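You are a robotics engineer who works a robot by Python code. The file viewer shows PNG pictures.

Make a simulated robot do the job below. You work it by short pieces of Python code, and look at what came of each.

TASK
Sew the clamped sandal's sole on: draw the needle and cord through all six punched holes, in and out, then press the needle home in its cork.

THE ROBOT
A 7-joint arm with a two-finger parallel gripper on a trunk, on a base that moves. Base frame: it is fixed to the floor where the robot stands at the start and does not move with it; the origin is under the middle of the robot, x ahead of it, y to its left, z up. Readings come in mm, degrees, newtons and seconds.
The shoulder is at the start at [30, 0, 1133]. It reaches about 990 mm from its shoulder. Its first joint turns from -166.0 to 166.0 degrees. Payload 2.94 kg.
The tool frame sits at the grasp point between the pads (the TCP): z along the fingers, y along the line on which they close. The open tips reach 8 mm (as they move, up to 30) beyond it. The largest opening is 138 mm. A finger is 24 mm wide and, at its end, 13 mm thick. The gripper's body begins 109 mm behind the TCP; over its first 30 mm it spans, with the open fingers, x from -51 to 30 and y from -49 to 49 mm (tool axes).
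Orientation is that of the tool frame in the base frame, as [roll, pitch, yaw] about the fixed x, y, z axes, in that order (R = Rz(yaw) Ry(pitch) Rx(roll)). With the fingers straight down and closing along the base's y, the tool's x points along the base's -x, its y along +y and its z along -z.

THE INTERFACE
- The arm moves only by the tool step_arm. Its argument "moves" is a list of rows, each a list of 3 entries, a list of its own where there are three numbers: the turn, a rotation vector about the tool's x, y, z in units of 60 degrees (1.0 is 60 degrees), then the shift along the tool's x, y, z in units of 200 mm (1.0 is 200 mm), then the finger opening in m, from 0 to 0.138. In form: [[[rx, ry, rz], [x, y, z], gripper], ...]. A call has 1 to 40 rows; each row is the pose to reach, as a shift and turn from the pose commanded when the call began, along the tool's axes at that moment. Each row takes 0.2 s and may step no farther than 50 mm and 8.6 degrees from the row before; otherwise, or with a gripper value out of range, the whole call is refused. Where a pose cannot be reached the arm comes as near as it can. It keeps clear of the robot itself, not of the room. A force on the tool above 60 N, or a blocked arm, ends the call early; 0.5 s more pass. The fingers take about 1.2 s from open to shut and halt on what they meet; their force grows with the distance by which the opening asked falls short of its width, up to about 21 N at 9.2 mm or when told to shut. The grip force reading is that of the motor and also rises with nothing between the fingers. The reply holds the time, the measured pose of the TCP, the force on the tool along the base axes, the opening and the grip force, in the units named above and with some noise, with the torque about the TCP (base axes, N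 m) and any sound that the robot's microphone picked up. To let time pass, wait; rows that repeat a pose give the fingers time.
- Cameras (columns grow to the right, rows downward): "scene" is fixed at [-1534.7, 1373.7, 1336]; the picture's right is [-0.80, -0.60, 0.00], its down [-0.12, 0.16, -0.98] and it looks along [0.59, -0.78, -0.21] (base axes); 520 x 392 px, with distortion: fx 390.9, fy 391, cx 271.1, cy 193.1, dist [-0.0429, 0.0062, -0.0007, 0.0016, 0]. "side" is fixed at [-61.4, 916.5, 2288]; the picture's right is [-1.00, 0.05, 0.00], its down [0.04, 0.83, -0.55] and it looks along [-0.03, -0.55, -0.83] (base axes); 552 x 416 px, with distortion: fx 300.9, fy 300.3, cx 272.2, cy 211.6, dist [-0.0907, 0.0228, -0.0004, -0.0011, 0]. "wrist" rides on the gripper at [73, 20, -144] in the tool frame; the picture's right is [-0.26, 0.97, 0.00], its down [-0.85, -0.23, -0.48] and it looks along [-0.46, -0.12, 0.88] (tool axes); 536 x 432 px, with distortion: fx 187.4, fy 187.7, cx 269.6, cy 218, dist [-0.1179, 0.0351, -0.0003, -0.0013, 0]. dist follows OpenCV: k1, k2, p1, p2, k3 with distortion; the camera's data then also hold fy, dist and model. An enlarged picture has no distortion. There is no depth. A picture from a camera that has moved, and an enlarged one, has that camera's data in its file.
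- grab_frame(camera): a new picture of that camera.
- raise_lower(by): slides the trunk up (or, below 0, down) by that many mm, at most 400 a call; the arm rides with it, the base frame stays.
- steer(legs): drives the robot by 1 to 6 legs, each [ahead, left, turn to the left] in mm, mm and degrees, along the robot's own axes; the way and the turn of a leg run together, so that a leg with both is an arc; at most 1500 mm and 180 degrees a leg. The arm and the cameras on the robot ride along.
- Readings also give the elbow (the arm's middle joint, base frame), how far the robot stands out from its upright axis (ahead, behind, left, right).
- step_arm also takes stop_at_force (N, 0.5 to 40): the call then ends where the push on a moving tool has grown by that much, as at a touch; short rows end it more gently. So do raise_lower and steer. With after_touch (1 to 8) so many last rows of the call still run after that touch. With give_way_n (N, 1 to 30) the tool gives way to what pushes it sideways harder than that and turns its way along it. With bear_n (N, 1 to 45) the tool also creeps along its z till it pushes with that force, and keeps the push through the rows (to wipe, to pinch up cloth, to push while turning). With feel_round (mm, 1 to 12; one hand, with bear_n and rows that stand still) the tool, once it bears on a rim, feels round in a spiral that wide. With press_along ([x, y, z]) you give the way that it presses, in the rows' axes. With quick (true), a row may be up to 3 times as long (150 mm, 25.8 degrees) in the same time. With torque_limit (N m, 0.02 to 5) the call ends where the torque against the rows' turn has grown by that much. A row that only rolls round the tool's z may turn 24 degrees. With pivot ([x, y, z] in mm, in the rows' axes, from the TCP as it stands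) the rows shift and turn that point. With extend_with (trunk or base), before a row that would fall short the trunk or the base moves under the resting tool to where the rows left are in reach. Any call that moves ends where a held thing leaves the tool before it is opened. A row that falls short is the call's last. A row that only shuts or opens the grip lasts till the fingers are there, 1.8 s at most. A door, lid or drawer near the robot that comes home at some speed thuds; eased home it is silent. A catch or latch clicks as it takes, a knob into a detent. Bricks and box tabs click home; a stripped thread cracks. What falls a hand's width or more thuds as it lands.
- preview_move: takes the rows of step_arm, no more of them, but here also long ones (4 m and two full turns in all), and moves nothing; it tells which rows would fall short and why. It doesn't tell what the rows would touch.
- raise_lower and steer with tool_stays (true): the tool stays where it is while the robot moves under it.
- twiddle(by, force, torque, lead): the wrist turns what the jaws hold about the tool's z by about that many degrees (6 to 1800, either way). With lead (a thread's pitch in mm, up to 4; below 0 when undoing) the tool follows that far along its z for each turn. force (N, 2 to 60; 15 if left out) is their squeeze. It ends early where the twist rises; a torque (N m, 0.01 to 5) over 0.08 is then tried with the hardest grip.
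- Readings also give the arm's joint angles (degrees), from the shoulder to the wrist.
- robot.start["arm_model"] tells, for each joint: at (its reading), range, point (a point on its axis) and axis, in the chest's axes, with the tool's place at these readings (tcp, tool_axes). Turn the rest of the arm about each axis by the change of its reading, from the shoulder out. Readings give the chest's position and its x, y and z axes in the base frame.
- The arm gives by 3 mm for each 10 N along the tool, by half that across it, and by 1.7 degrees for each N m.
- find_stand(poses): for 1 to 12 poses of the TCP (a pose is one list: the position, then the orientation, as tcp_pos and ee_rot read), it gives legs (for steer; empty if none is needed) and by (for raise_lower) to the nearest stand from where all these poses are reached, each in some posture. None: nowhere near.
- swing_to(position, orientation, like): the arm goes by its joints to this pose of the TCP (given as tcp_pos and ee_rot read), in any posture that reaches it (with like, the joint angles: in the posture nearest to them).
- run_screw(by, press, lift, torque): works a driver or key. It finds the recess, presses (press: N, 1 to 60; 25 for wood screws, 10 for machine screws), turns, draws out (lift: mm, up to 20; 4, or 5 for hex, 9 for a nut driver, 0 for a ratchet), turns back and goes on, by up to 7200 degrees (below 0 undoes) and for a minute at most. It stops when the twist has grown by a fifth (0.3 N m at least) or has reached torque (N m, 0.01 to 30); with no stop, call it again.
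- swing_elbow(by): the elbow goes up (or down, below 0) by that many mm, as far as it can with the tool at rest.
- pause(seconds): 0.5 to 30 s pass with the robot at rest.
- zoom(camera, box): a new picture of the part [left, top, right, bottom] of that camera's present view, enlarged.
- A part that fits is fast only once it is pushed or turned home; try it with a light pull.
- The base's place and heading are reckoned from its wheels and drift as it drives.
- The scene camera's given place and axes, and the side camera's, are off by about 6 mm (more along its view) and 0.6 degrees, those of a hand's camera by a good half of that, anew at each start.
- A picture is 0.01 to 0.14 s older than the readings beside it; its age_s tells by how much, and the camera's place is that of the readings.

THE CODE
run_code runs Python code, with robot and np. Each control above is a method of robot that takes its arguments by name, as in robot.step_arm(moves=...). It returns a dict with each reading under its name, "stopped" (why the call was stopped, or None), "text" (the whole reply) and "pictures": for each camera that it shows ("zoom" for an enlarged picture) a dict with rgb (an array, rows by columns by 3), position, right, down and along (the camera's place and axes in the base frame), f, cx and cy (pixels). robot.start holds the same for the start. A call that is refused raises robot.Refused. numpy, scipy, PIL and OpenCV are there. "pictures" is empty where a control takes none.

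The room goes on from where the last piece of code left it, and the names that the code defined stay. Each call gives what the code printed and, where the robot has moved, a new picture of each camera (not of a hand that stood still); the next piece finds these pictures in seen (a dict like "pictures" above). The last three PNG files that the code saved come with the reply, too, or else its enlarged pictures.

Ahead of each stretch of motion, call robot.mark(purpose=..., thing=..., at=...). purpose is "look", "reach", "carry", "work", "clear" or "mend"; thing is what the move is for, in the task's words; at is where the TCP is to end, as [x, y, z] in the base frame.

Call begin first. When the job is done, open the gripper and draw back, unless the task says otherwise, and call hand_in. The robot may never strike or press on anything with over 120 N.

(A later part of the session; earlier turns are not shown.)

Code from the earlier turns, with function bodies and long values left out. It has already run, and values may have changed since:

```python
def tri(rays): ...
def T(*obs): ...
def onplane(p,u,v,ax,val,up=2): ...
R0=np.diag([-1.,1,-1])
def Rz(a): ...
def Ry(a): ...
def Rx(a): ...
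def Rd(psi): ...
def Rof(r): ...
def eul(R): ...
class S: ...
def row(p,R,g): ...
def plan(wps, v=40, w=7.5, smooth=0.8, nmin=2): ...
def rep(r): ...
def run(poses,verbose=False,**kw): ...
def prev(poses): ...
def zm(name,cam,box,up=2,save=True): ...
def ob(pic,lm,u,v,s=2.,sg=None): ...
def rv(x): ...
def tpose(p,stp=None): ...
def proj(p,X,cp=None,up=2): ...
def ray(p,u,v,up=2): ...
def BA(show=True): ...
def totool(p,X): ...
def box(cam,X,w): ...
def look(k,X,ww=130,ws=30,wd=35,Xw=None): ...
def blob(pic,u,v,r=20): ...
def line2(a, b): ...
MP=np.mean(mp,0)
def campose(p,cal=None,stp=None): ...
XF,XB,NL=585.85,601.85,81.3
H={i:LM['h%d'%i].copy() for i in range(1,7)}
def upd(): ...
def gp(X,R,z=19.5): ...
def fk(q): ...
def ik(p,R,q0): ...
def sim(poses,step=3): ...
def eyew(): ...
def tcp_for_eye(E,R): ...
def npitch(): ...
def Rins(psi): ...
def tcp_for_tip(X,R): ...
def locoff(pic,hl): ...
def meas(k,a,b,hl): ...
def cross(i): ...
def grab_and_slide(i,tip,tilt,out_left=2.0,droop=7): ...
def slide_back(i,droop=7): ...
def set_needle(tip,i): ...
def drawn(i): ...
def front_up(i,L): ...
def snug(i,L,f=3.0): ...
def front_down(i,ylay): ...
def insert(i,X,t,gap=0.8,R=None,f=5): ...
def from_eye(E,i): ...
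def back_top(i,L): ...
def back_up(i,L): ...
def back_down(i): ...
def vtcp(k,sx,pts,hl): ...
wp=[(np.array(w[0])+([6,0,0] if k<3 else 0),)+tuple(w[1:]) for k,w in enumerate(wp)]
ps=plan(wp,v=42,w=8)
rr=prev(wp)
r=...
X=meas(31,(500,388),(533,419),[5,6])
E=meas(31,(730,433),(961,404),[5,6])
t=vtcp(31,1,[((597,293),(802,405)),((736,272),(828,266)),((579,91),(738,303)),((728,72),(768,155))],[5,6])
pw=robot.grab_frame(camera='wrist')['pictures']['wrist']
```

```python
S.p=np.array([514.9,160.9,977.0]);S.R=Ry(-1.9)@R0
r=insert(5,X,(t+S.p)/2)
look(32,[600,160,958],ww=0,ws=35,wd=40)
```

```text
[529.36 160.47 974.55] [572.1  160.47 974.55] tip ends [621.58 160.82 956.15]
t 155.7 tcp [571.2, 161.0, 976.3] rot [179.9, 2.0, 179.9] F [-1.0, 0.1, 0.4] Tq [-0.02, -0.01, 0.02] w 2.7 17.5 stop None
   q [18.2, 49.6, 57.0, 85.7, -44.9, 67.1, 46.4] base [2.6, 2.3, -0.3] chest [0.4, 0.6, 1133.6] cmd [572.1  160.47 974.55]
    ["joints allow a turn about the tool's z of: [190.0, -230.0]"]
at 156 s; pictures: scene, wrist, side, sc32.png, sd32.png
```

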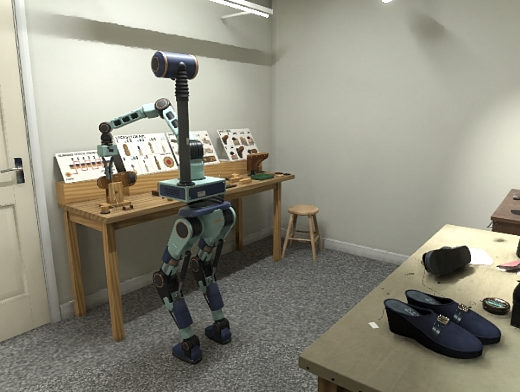

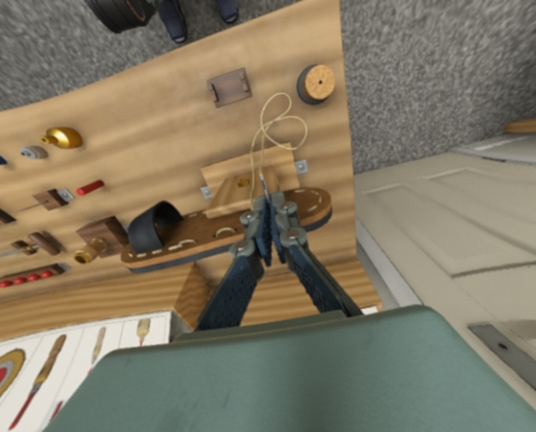

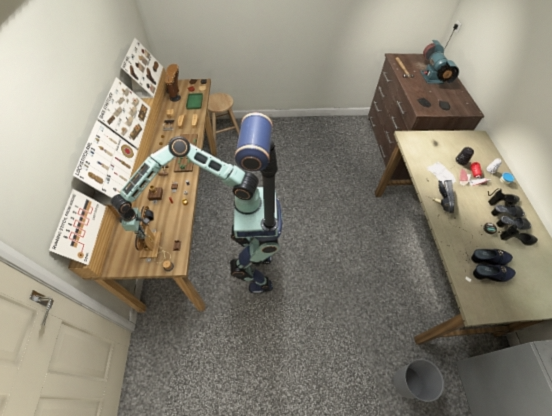

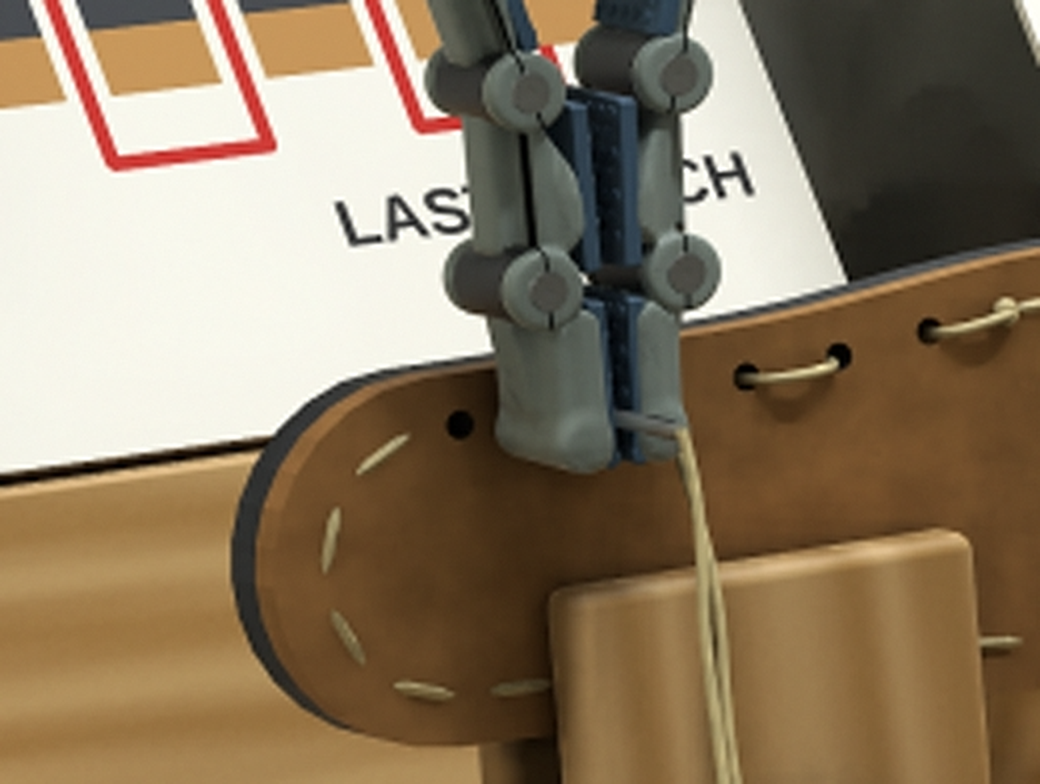

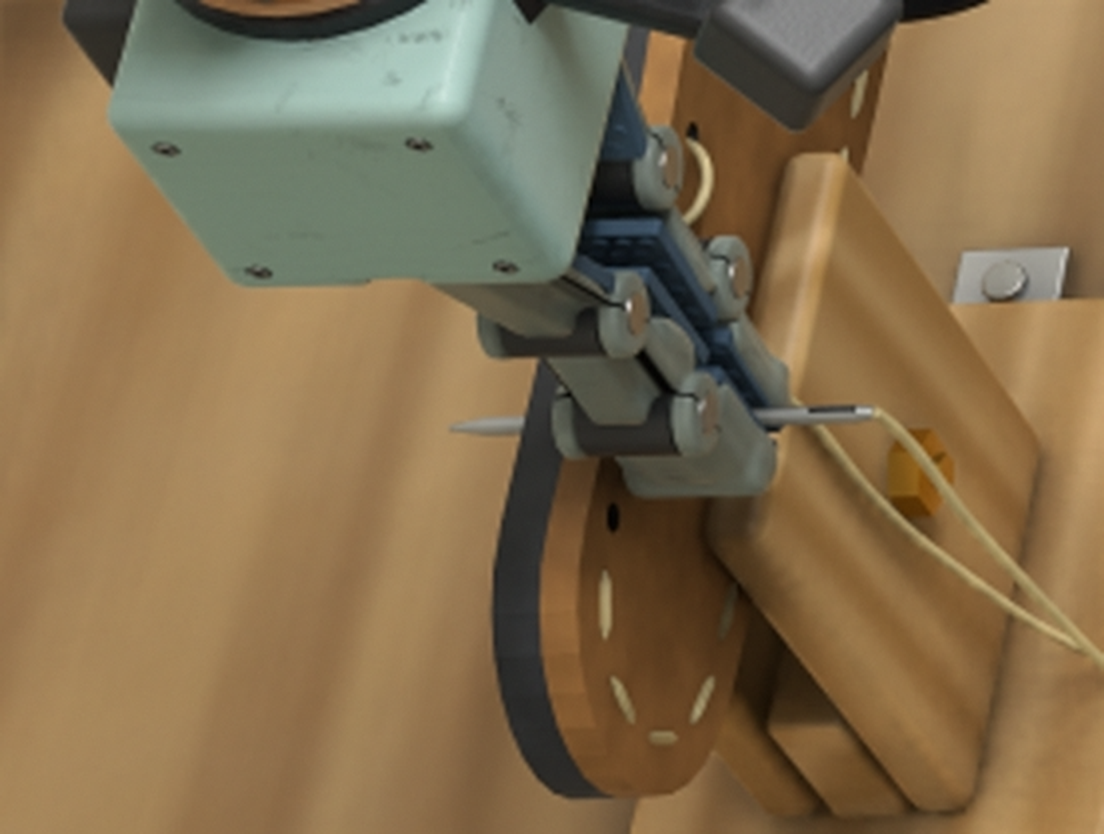

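```python
r=cross(5)
look(33,[590,160,958],ww=140,ws=35,wd=40,Xw=[585,160,956])
```

```text
t 156.3 tcp [571.4, 161.1, 976.1] rot [-180.0, 2.0, 179.9] F [0.2, -0.8, -0.2] Tq [0.0, 0.0, 0.0] w 14.4 0.0 stop None
   q [18.2, 49.6, 56.9, 85.6, -44.9, 67.1, 46.4] base [2.6, 2.3, -0.3] chest [0.4, 0.6, 1133.6] cmd [572.1  160.47 974.55]
    ['mean force: [0.1, -0.16, 0.39]', "joints allow a turn about the tool's z of: [190.0, -230.0]"]
t 158.2 tcp [615.7, 161.6, 999.1] rot [179.7, 0.2, 179.8] F [0.5, -0.4, -0.5] Tq [0.04, 0.0, 0.0] w 14.4 0.0 stop None
   q [13.3, 54.7, 56.1, 69.4, -43.9, 76.9, 39.7] base [2.6, 2.3, -0.3] chest [0.3, 0.6, 1132.6] cmd [616.35 160.82 998.15]
    ["joints allow a turn about the tool's z of: [150.0, -220.0]"]
at 158 s; pictures: scene, wrist, side, w33.png, sc33.png, sd33.png
```

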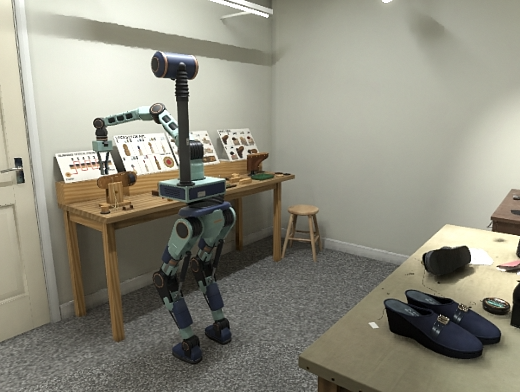

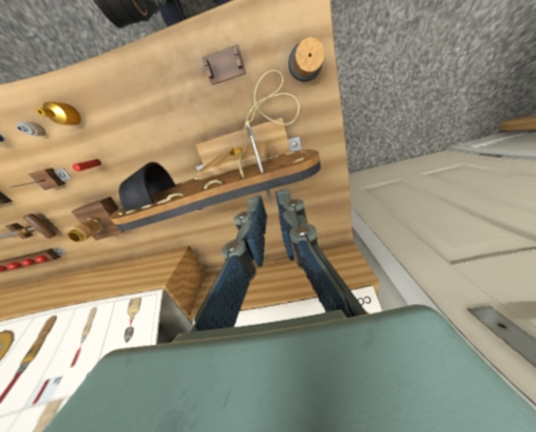

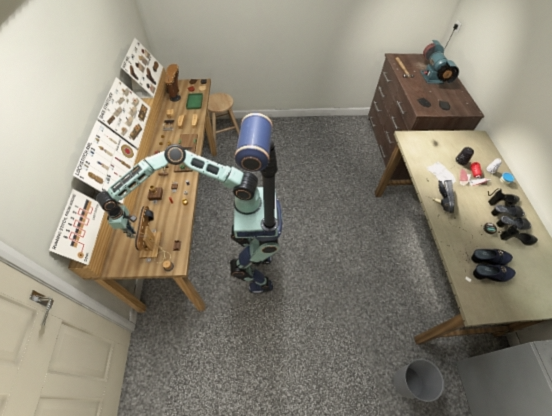

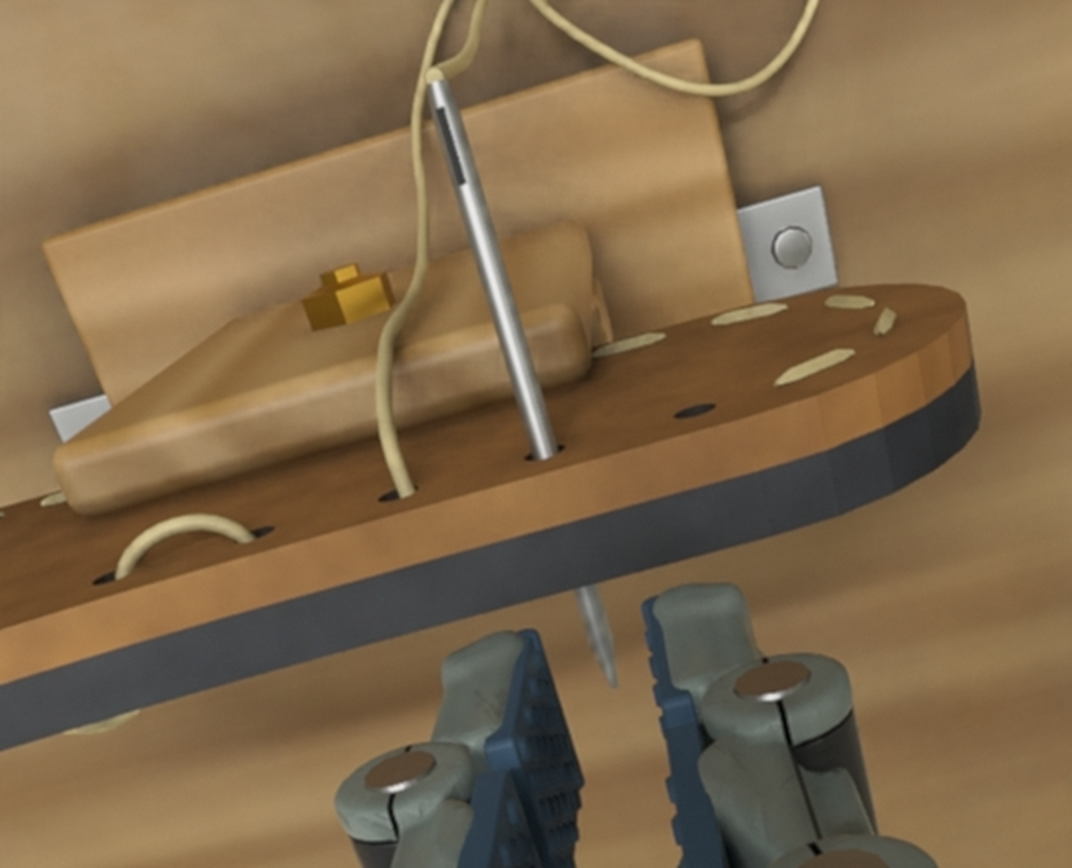

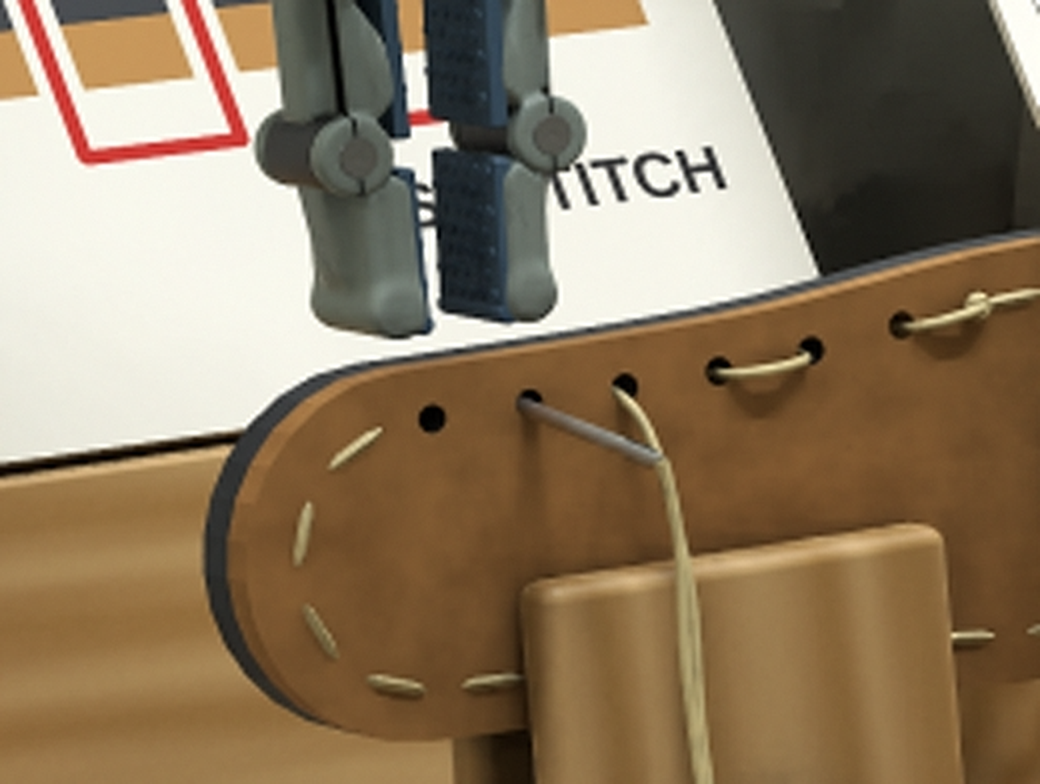

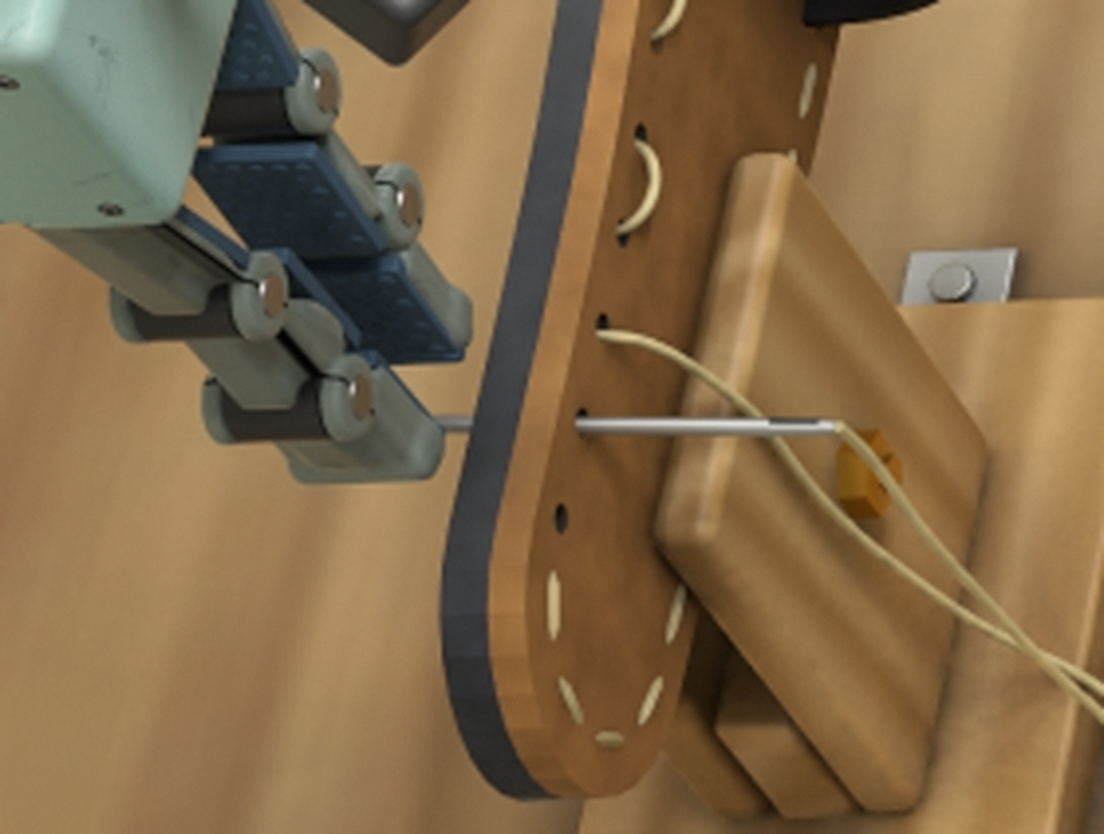

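```python
E=meas(33,(661,460),(836,427),[6]);tip,tilt=from_eye(E,5);print(tip,tilt)
assert 617<tip[0]<625 and 0<tilt<9
S.p=S.p+[-0.4,0.2,0.8]  # readings since the force stop
r=grab_and_slide(5,tip,tilt)
zm('sd34a','side',box('side',[600,160,958],35));
```

```text
off [-0.37 -1.44] [0.67 0.11] X [539.64 160.42 949.35] [0.0, 0.0] tool [76.22 -1.7  49.48]
[620.31 161.02 959.47] 7.152293271470208
grip [615.25 160.92 978.33] pull 44.20844303036563
t 159.8 tcp [615.8, 161.7, 978.0] rot [179.8, 0.3, 179.8] F [0.8, -0.8, -0.4] Tq [-0.01, 0.02, 0.0] w 14.4 0.0 stop None
   q [13.3, 55.6, 55.0, 71.1, -44.5, 74.4, 40.3] base [2.6, 2.3, -0.3] chest [0.5, 0.6, 1132.6] cmd [615.25 160.92 978.33]
    ["joints allow a turn about the tool's z of: [180.0, -220.0]"]
t 160.6 tcp [615.9, 161.8, 978.6] rot [179.8, 0.3, 179.8] F [0.2, -1.1, 0.3] Tq [-0.04, 0.0, 0.03] w 3.1 18.1 stop None
   q [13.2, 55.6, 55.0, 71.0, -44.4, 74.5, 40.2] base [2.6, 2.3, -0.3] chest [0.4, 0.5, 1132.6] cmd [615.25 160.92 978.33]
    ['mean force: [-0.05, -0.91, -0.05]', "joints allow a turn about the tool's z of: [180.0, -220.0]"]
t 162.3 tcp [659.4, 162.3, 984.6] rot [179.8, -0.1, 180.0] F [0.7, -0.4, -0.3] Tq [0.01, 0.04, 0.02] w 3.1 18.1 stop None
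   q [7.3, 61.2, 52.7, 54.8, -44.8, 80.9, 33.8] base [2.6, 2.3, -0.3] chest [0.4, 0.6, 1132.6] cmd [659.11 160.92 983.84]
    ["joints allow a turn about the tool's z of: [150.0, -210.0]"]
at 162 s; pictures: scene, wrist, side, sd34a.png
```

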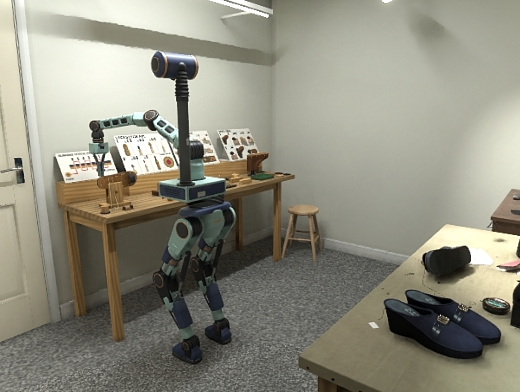

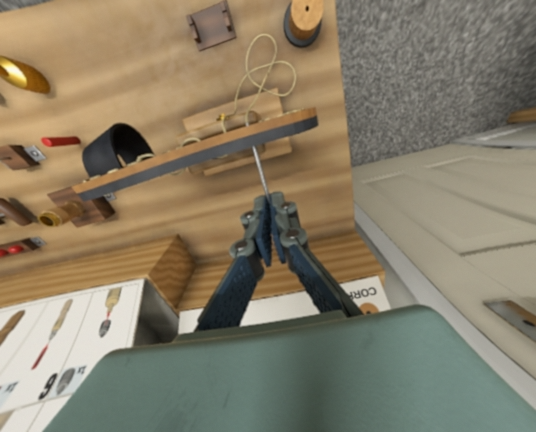

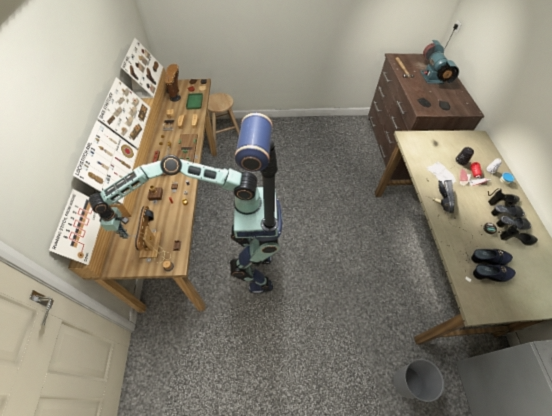

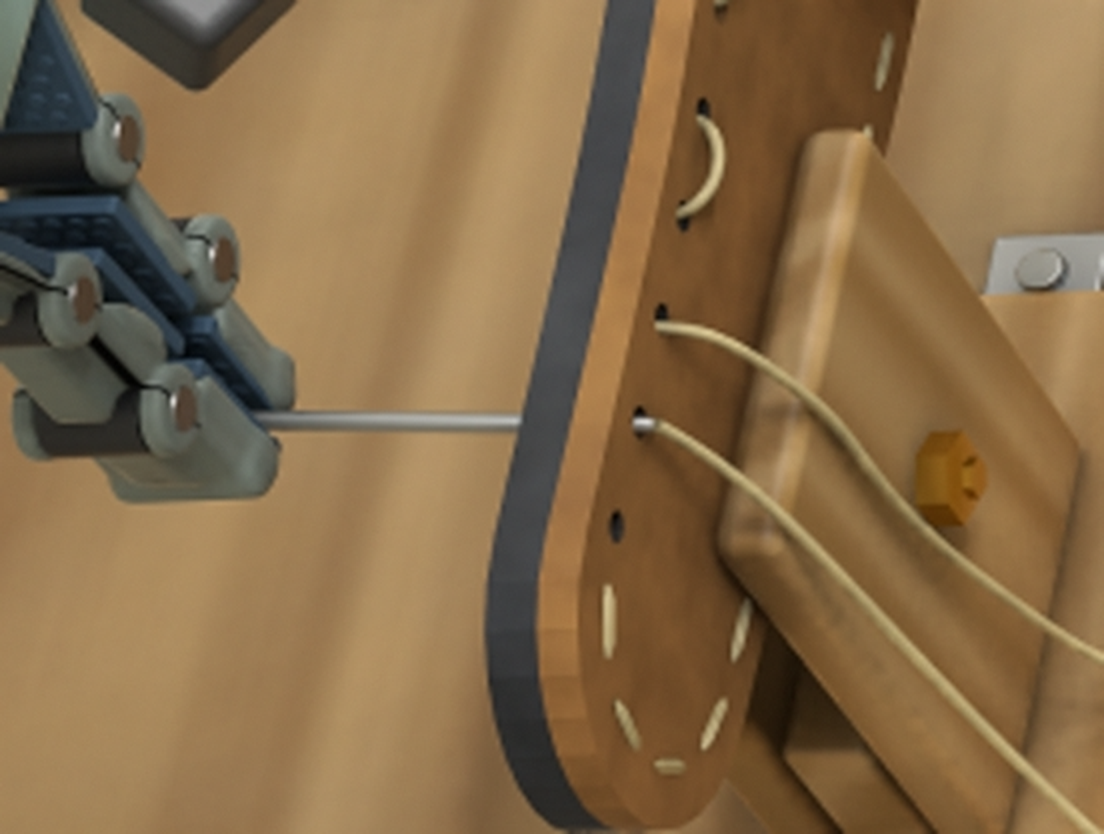

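```python
S.p=S.p+[0,0.4,0]
r=slide_back(5)
look(34,[622,160,956],ww=130,ws=0,wd=40,Xw=[615,160,956]);zm('sc34b','scene',[92,165,152,215]);
```

```text
t 163.0 tcp [659.3, 162.4, 984.5] rot [179.9, 0.0, 180.0] F [-0.5, 0.0, 0.4] Tq [0.02, -0.01, 0.03] w 14.1 0.0 stop None
   q [7.3, 61.2, 52.7, 54.9, -44.8, 80.9, 33.9] base [2.6, 2.3, -0.3] chest [0.4, 0.6, 1132.6] cmd [659.11 161.32 983.84]
    ['mean force: [0.19, 0.28, -0.08]', "joints allow a turn about the tool's z of: [150.0, -210.0]"]
t 164.7 tcp [618.8, 160.8, 973.4] rot [179.9, -6.7, 180.0] F [-0.1, 0.4, -0.5] Tq [0.01, -0.02, -0.02] w 14.1 0.0 stop None
   q [9.4, 61.3, 54.6, 59.4, -42.6, 84.2, 35.6] base [2.6, 2.3, -0.3] chest [-0.2, -0.2, 1131.7] cmd [618.83 160.82 972.5 ]
    ["joints allow a turn about the tool's z of: [150.0, -210.0]"]
at 165 s; pictures: scene, wrist, side, w34.png, sd34.png, sc34b.png
```

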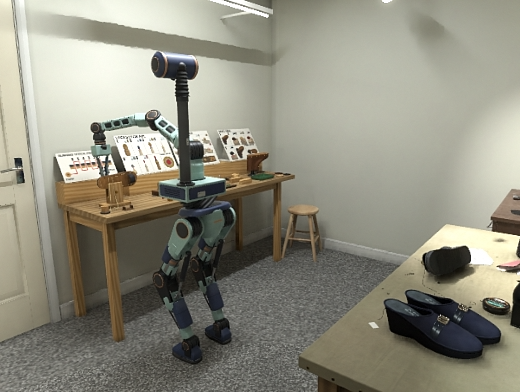

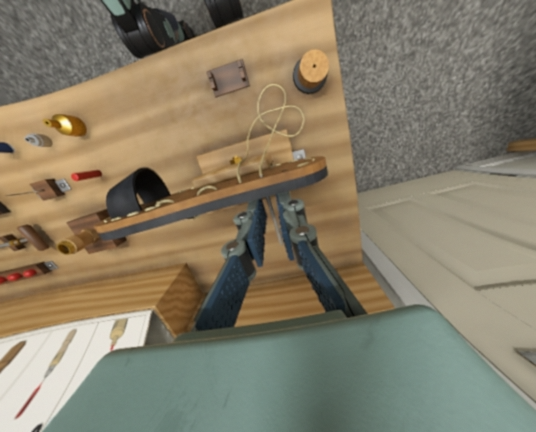

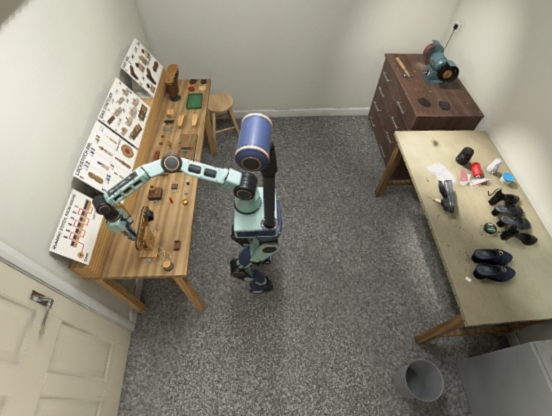

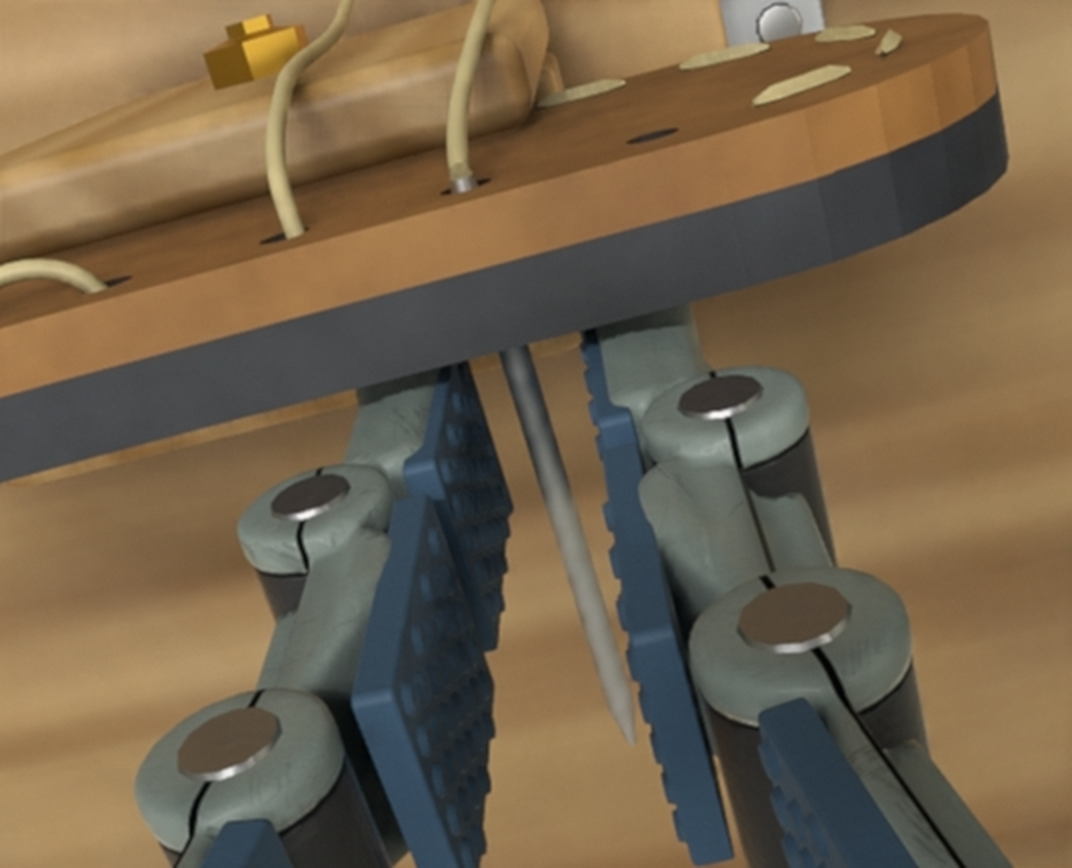

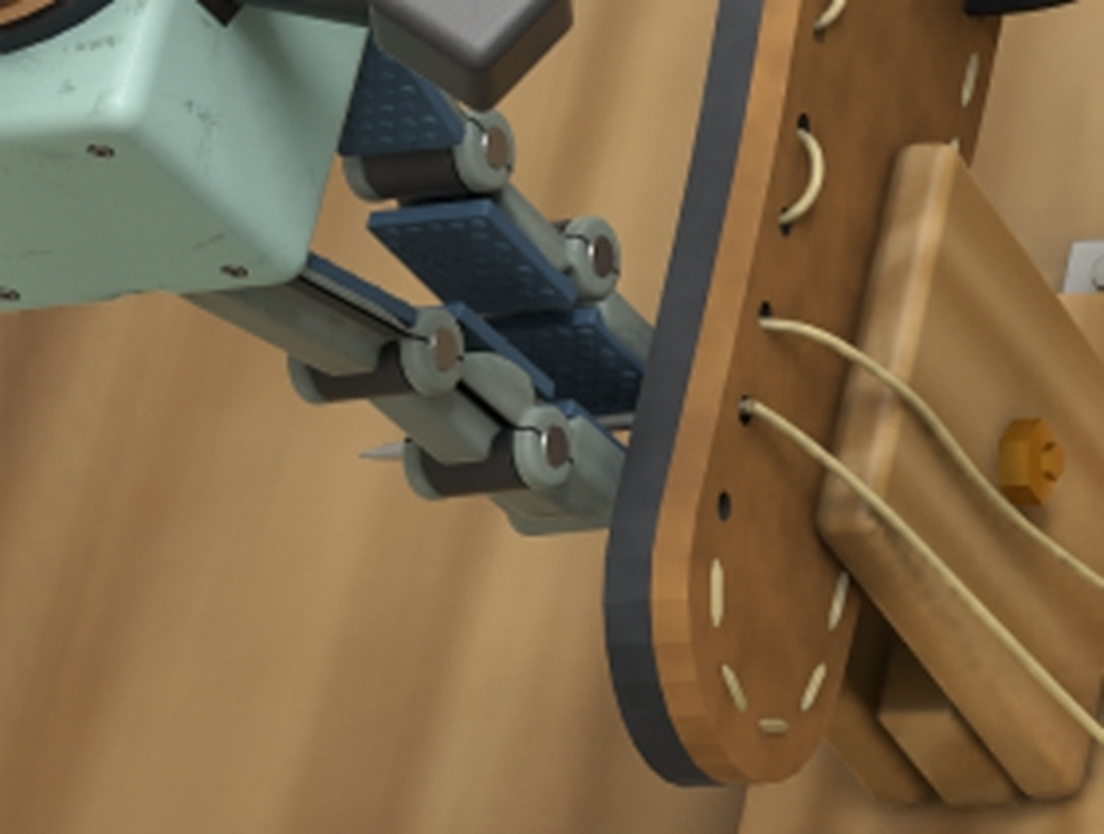

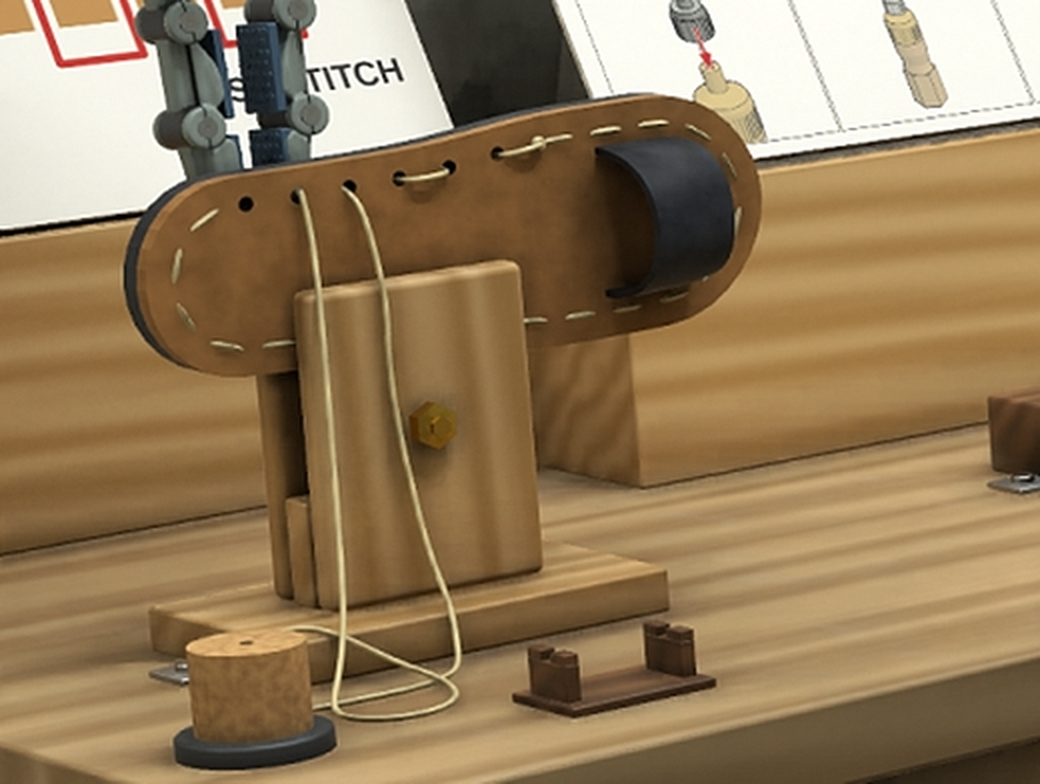

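```python
X,e=T(('w34',634,748),('sd34',355,457));print(X,e);set_needle(X,5)
r=run([(S.p,S.R,0)]);assert r['grip_width']>2
wp=back_up(5,680);rr=prev(wp+[back_top(5,710)])
if 'every row' in rr['text']:
    robot.mark(purpose='work',thing='draw cord through hole 5',at=back_top(5,706)[0].tolist())
    r=run(plan(wp,v=40,w=8,smooth=0.6));print(drawn(5))
    if not r['stopped'] and np.linalg.norm(r['ft_force'])<2.5: r=snug(5,708,4)
    look(35,[588,135,952],ww=0,ws=35,wd=45)
```

```text
[666.2  159.95 942.25] [0.1, 0.1]
tip [-50.71   0.    24.7 ] eye [30.36  0.   18.79] pitch 4.171394498793391
t 165.2 tcp [618.6, 160.5, 973.3] rot [180.0, -7.0, -180.0] F [-1.0, 0.1, 1.1] Tq [-0.02, -0.05, 0.02] w 2.8 18.3 stop None
   q [9.1, 61.5, 54.4, 58.9, -42.6, 84.7, 35.5] base [2.6, 2.3, -0.3] chest [-0.4, -0.3, 1131.7] cmd [618.83 160.82 972.5 ]
    ['mean force: [0.14, -0.46, -0.05]', "joints allow a turn about the tool's z of: [150.0, -210.0]"]
every row is in reach
t 170.4 tcp [644.3, 160.2, 1663.8] rot [-178.8, 87.5, -178.6] F [0.1, 1.4, -0.3] Tq [0.01, 0.01, 0.02] w 2.8 18.4 stop None
   q [18.6, 12.5, 60.2, 54.5, -65.2, 45.7, 44.4] base [2.6, 2.3, -0.3] chest [-0.2, -0.2, 1131.6] cmd [ 643.46  160.82 1664.84]
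    ["joints allow a turn about the tool's z of: [130.0, -220.0]"]
679.1440576991886
t: 173.3
tcp_pos: [646.2, 159.8, 1689.9]
ee_rot: [-179.3, 87.2, -179.0]
ft_force: [-0.5, 0.3, -4.6]
torque: [-0.05, 0.09, 0.0]
grip_width: 2.8
grip_force: 18.0
joint angles: [9.4, 17.6, 59.5, 43.0, -68.7, 52.2, 38.0]
elbow: [156.7, 10.5, 1468.8]
joints allow a turn about the tool's z of: [130.0, -210.0]
trunk travel left (down, up): [-352.0, 102.0]
robot x, y, heading: [2.6, 2.3, -0.3]
stands out: [674.0, 283.0, 283.0, 283.0]
chest position: [0.0, -0.1, 1131.6]
chest axes: [[1.0, 0.0, -0.0004], [0.0, 1.0, -0.0001], [0.0004, 0.0001, 1.0]]
stopped in row 12: the force on the tool changed by as much as was asked; the commanded pose now lies on the row's line, as far along as the tool got
drawn 705.2054062296013
at 173 s; pictures: scene, wrist, side, sc35.png, sd35.png
```

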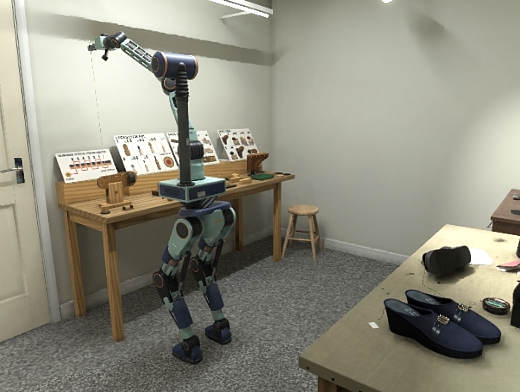

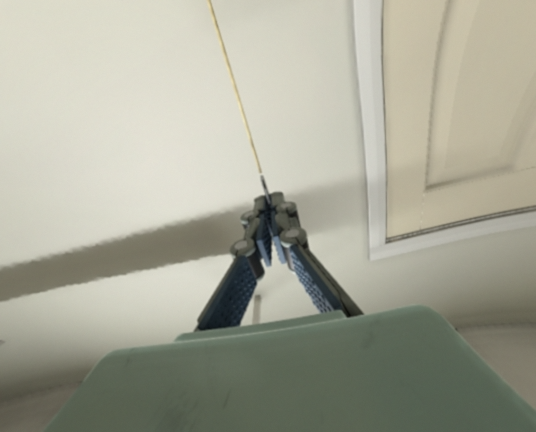

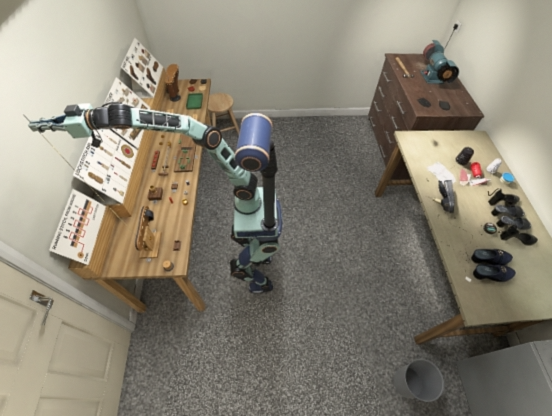

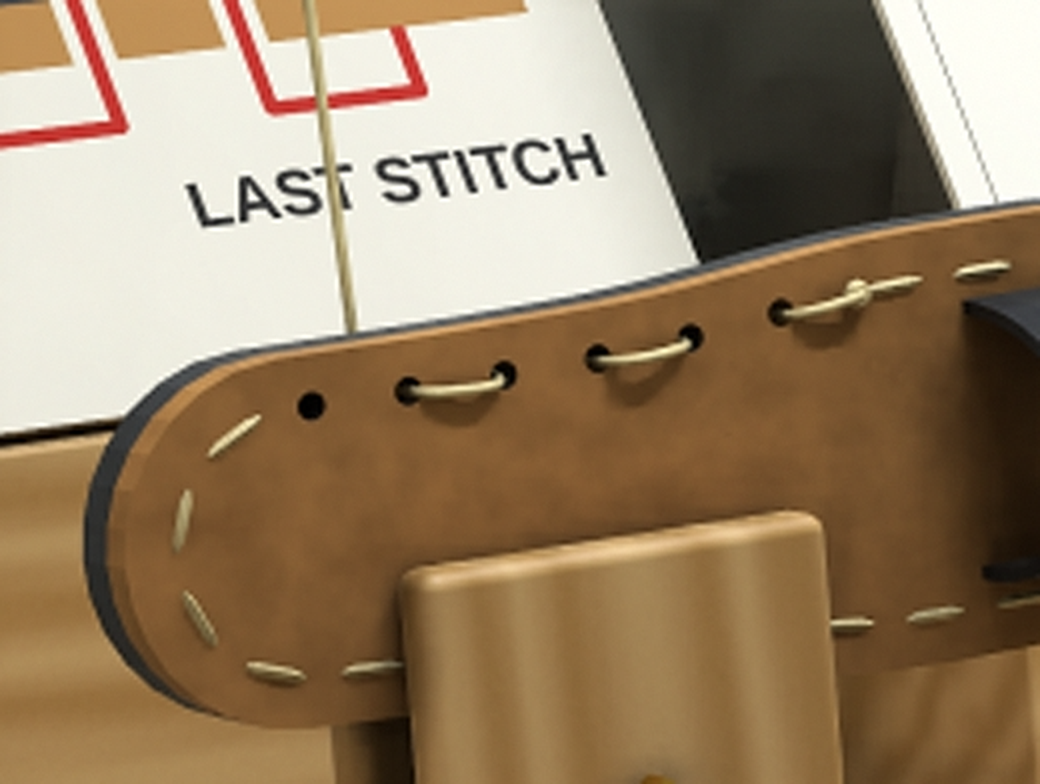

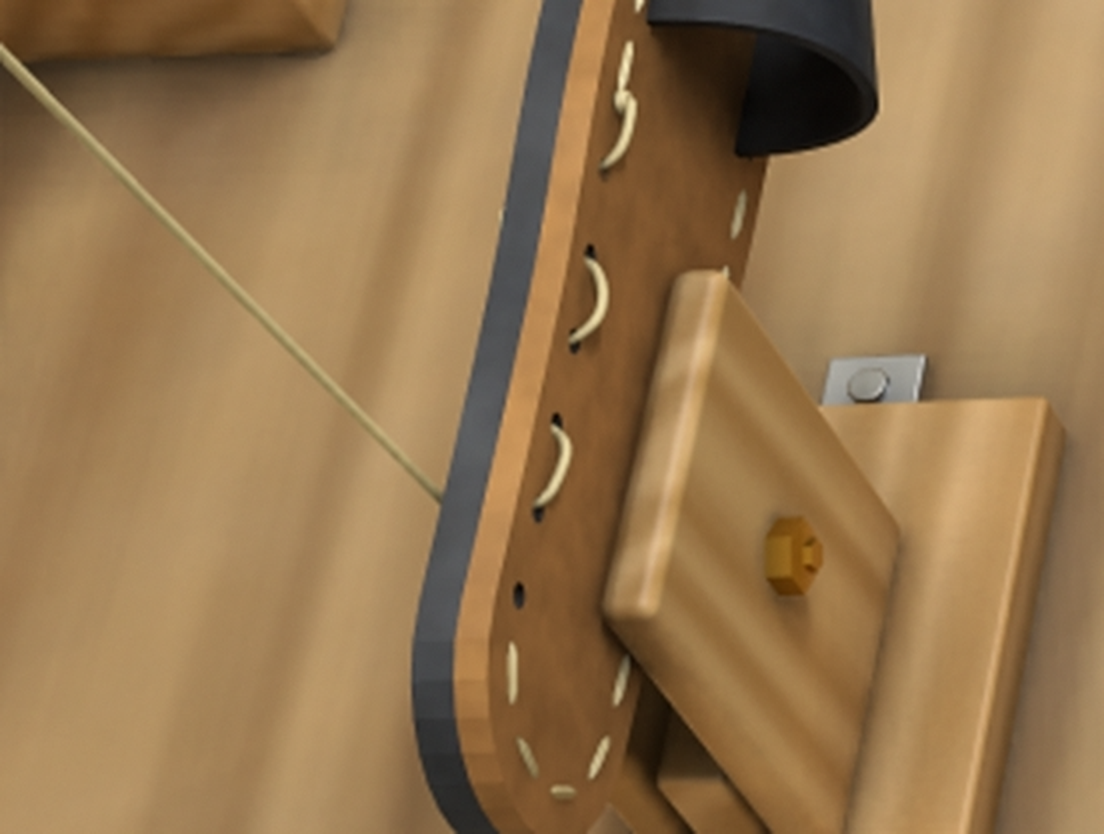

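```python
S.tip=np.array([-48.5,0,21.]);S.eye=np.array([32.7,0,18.])
wp=back_down(6);wp=[(np.array(w[0])+([0,-(10,22,22)[k],0] if k<3 else 0),)+tuple(w[1:]) for k,w in enumerate(wp)]
ps=plan(wp,v=45,w=8);print(len(ps));rr=prev(wp)
if 'every row' in rr['text']:
    robot.mark(purpose='carry',thing='needle to hole 6',at=wp[-1][0].tolist())
    r=run(ps)
    look(36,[630,180,970],ww=0,ws=35,wd=45)
```

```text
34
every row is in reach
t 180.7 tcp [670.3, 179.9, 986.9] rot [180.0, 2.2, 0.0] F [0.3, -0.6, 0.2] Tq [0.0, 0.03, 0.02] w 2.8 17.6 stop None
   q [4.2, 70.8, 68.9, 42.4, -60.5, 92.5, -145.2] base [2.6, 2.3, -0.3] chest [-0.3, -0.2, 1131.9] cmd [671.09 181.52 987.03]
    ["joints allow a turn about the tool's z of: [330.0, -30.0]"]
at 181 s; pictures: scene, wrist, side, sc36.png, sd36.png
```

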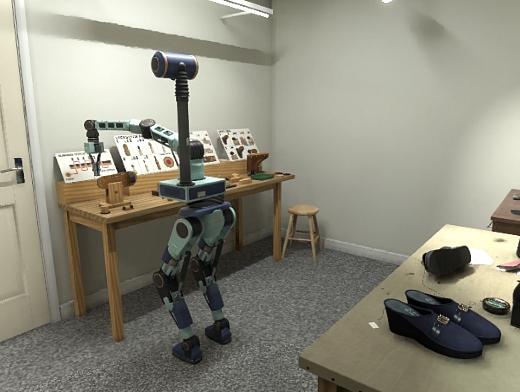

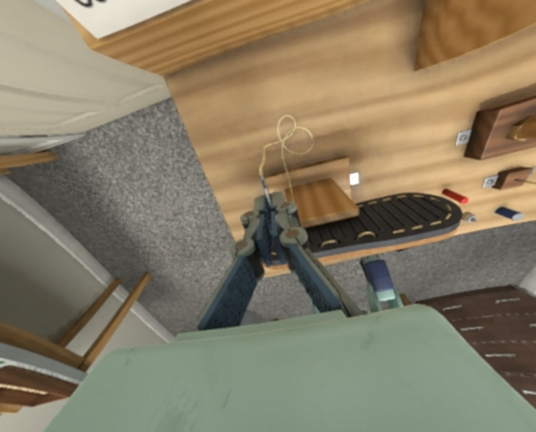

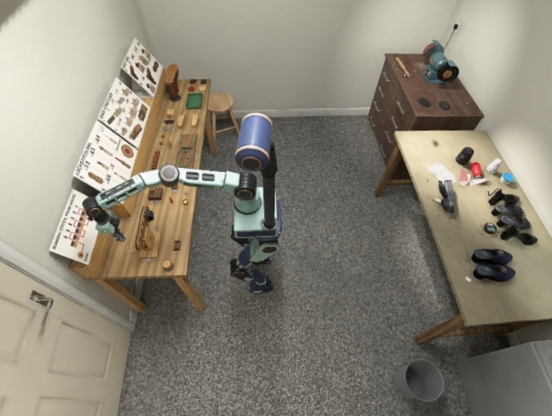

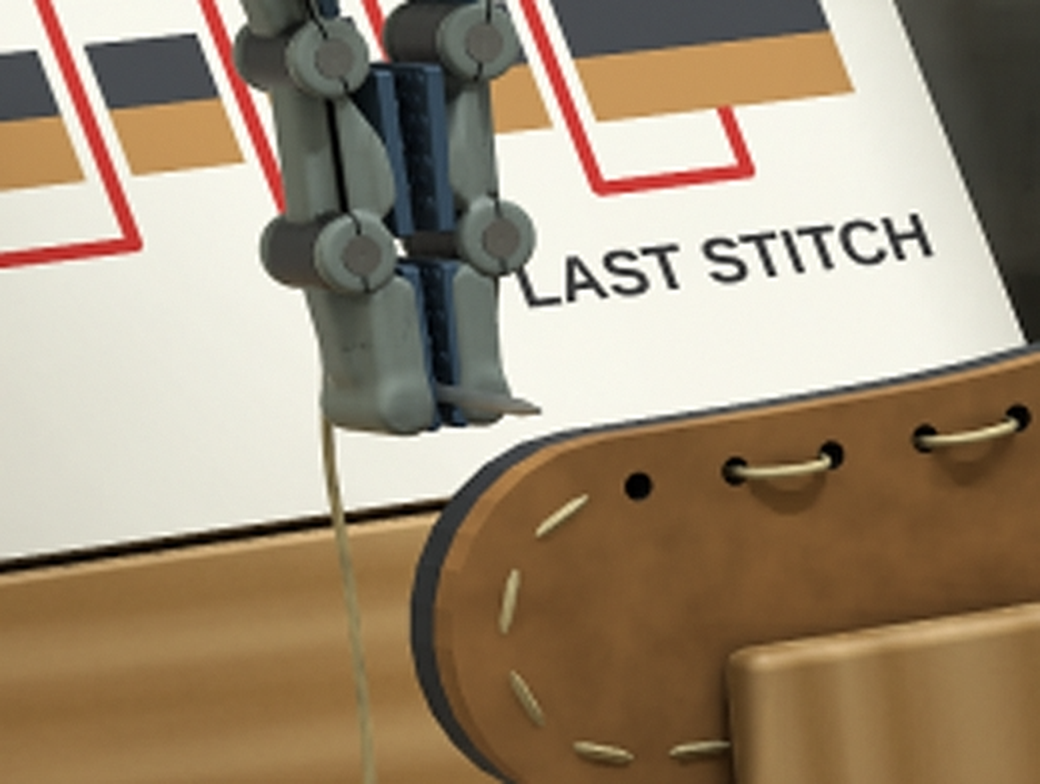

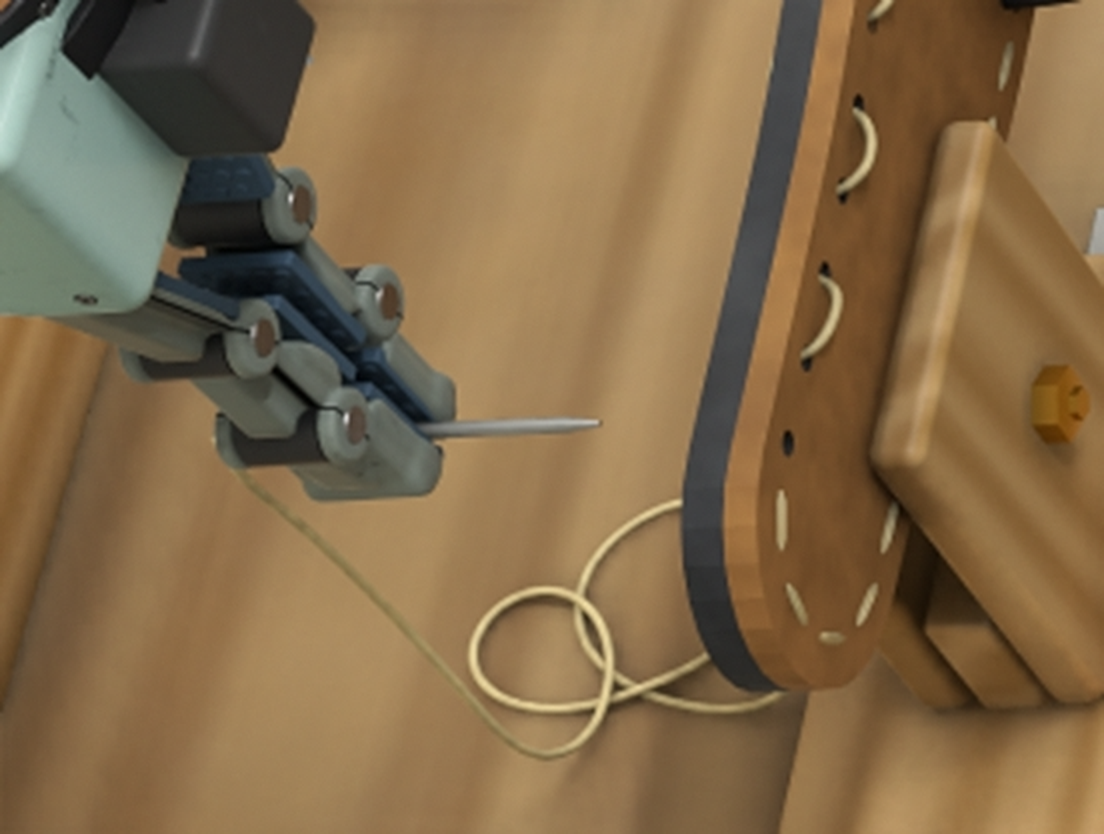

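```python
X=meas(36,(542,410),(603,423),[6]);t=vtcp(36,-1,[((361,255),(354,426)),((499,238),(387,301)),((338,61),(263,339)),((482,44),(301,206))],[6]);print(H[6])
pw=robot.grab_frame(camera='wrist')['pictures']['wrist'];ests=[t,t,S.last['tcp_pos'],pw['position']-Rof(S.last)@MP,fk(S.last['joint angles'])[0]];print(np.array(ests))
assert np.linalg.norm(X-[XB+20,H[6][1],H[6][2]+12])<3.5 and np.linalg.norm(np.mean(ests,0)-t)<1.2
S.p=np.mean(ests,0)
r=insert(6,X,(t+S.p)/2)
look(37,[590,175,958],ww=0,ws=35,wd=40)
```

```text
off [ 0.91 -0.43] [1.   0.14] X [620.89 181.23 967.62] [0.3, 0.3] tool [-48.63  -1.33  21.17]
visual tcp [670.55 181.23 987.39] cmd [671.09 181.52 987.03]
[585.93 181.61 955.83]
[[670.55 181.23 987.39]
 [670.55 181.23 987.39]
 [670.3  179.9  986.9 ]
 [668.86 180.19 987.41]
 [669.33 181.67 987.7 ]]
[658.2  181.42 975.59] [615.71 181.42 975.59] tip ends [566.37 181.61 955.83]
t 184.3 tcp [615.8, 183.7, 975.6] rot [-179.8, 2.2, 0.0] F [-0.2, -1.0, 1.0] Tq [-0.01, -0.01, 0.0] w 2.8 17.6 stop None
   q [14.0, 66.8, 72.1, 65.3, -59.9, 86.2, -133.8] base [2.6, 2.3, -0.3] chest [0.4, -0.4, 1131.3] cmd [615.71 181.42 975.59]
    ["joints allow a turn about the tool's z of: [340.0, -40.0]"]
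at 184 s; pictures: scene, wrist, side, sc37.png, sd37.png
```

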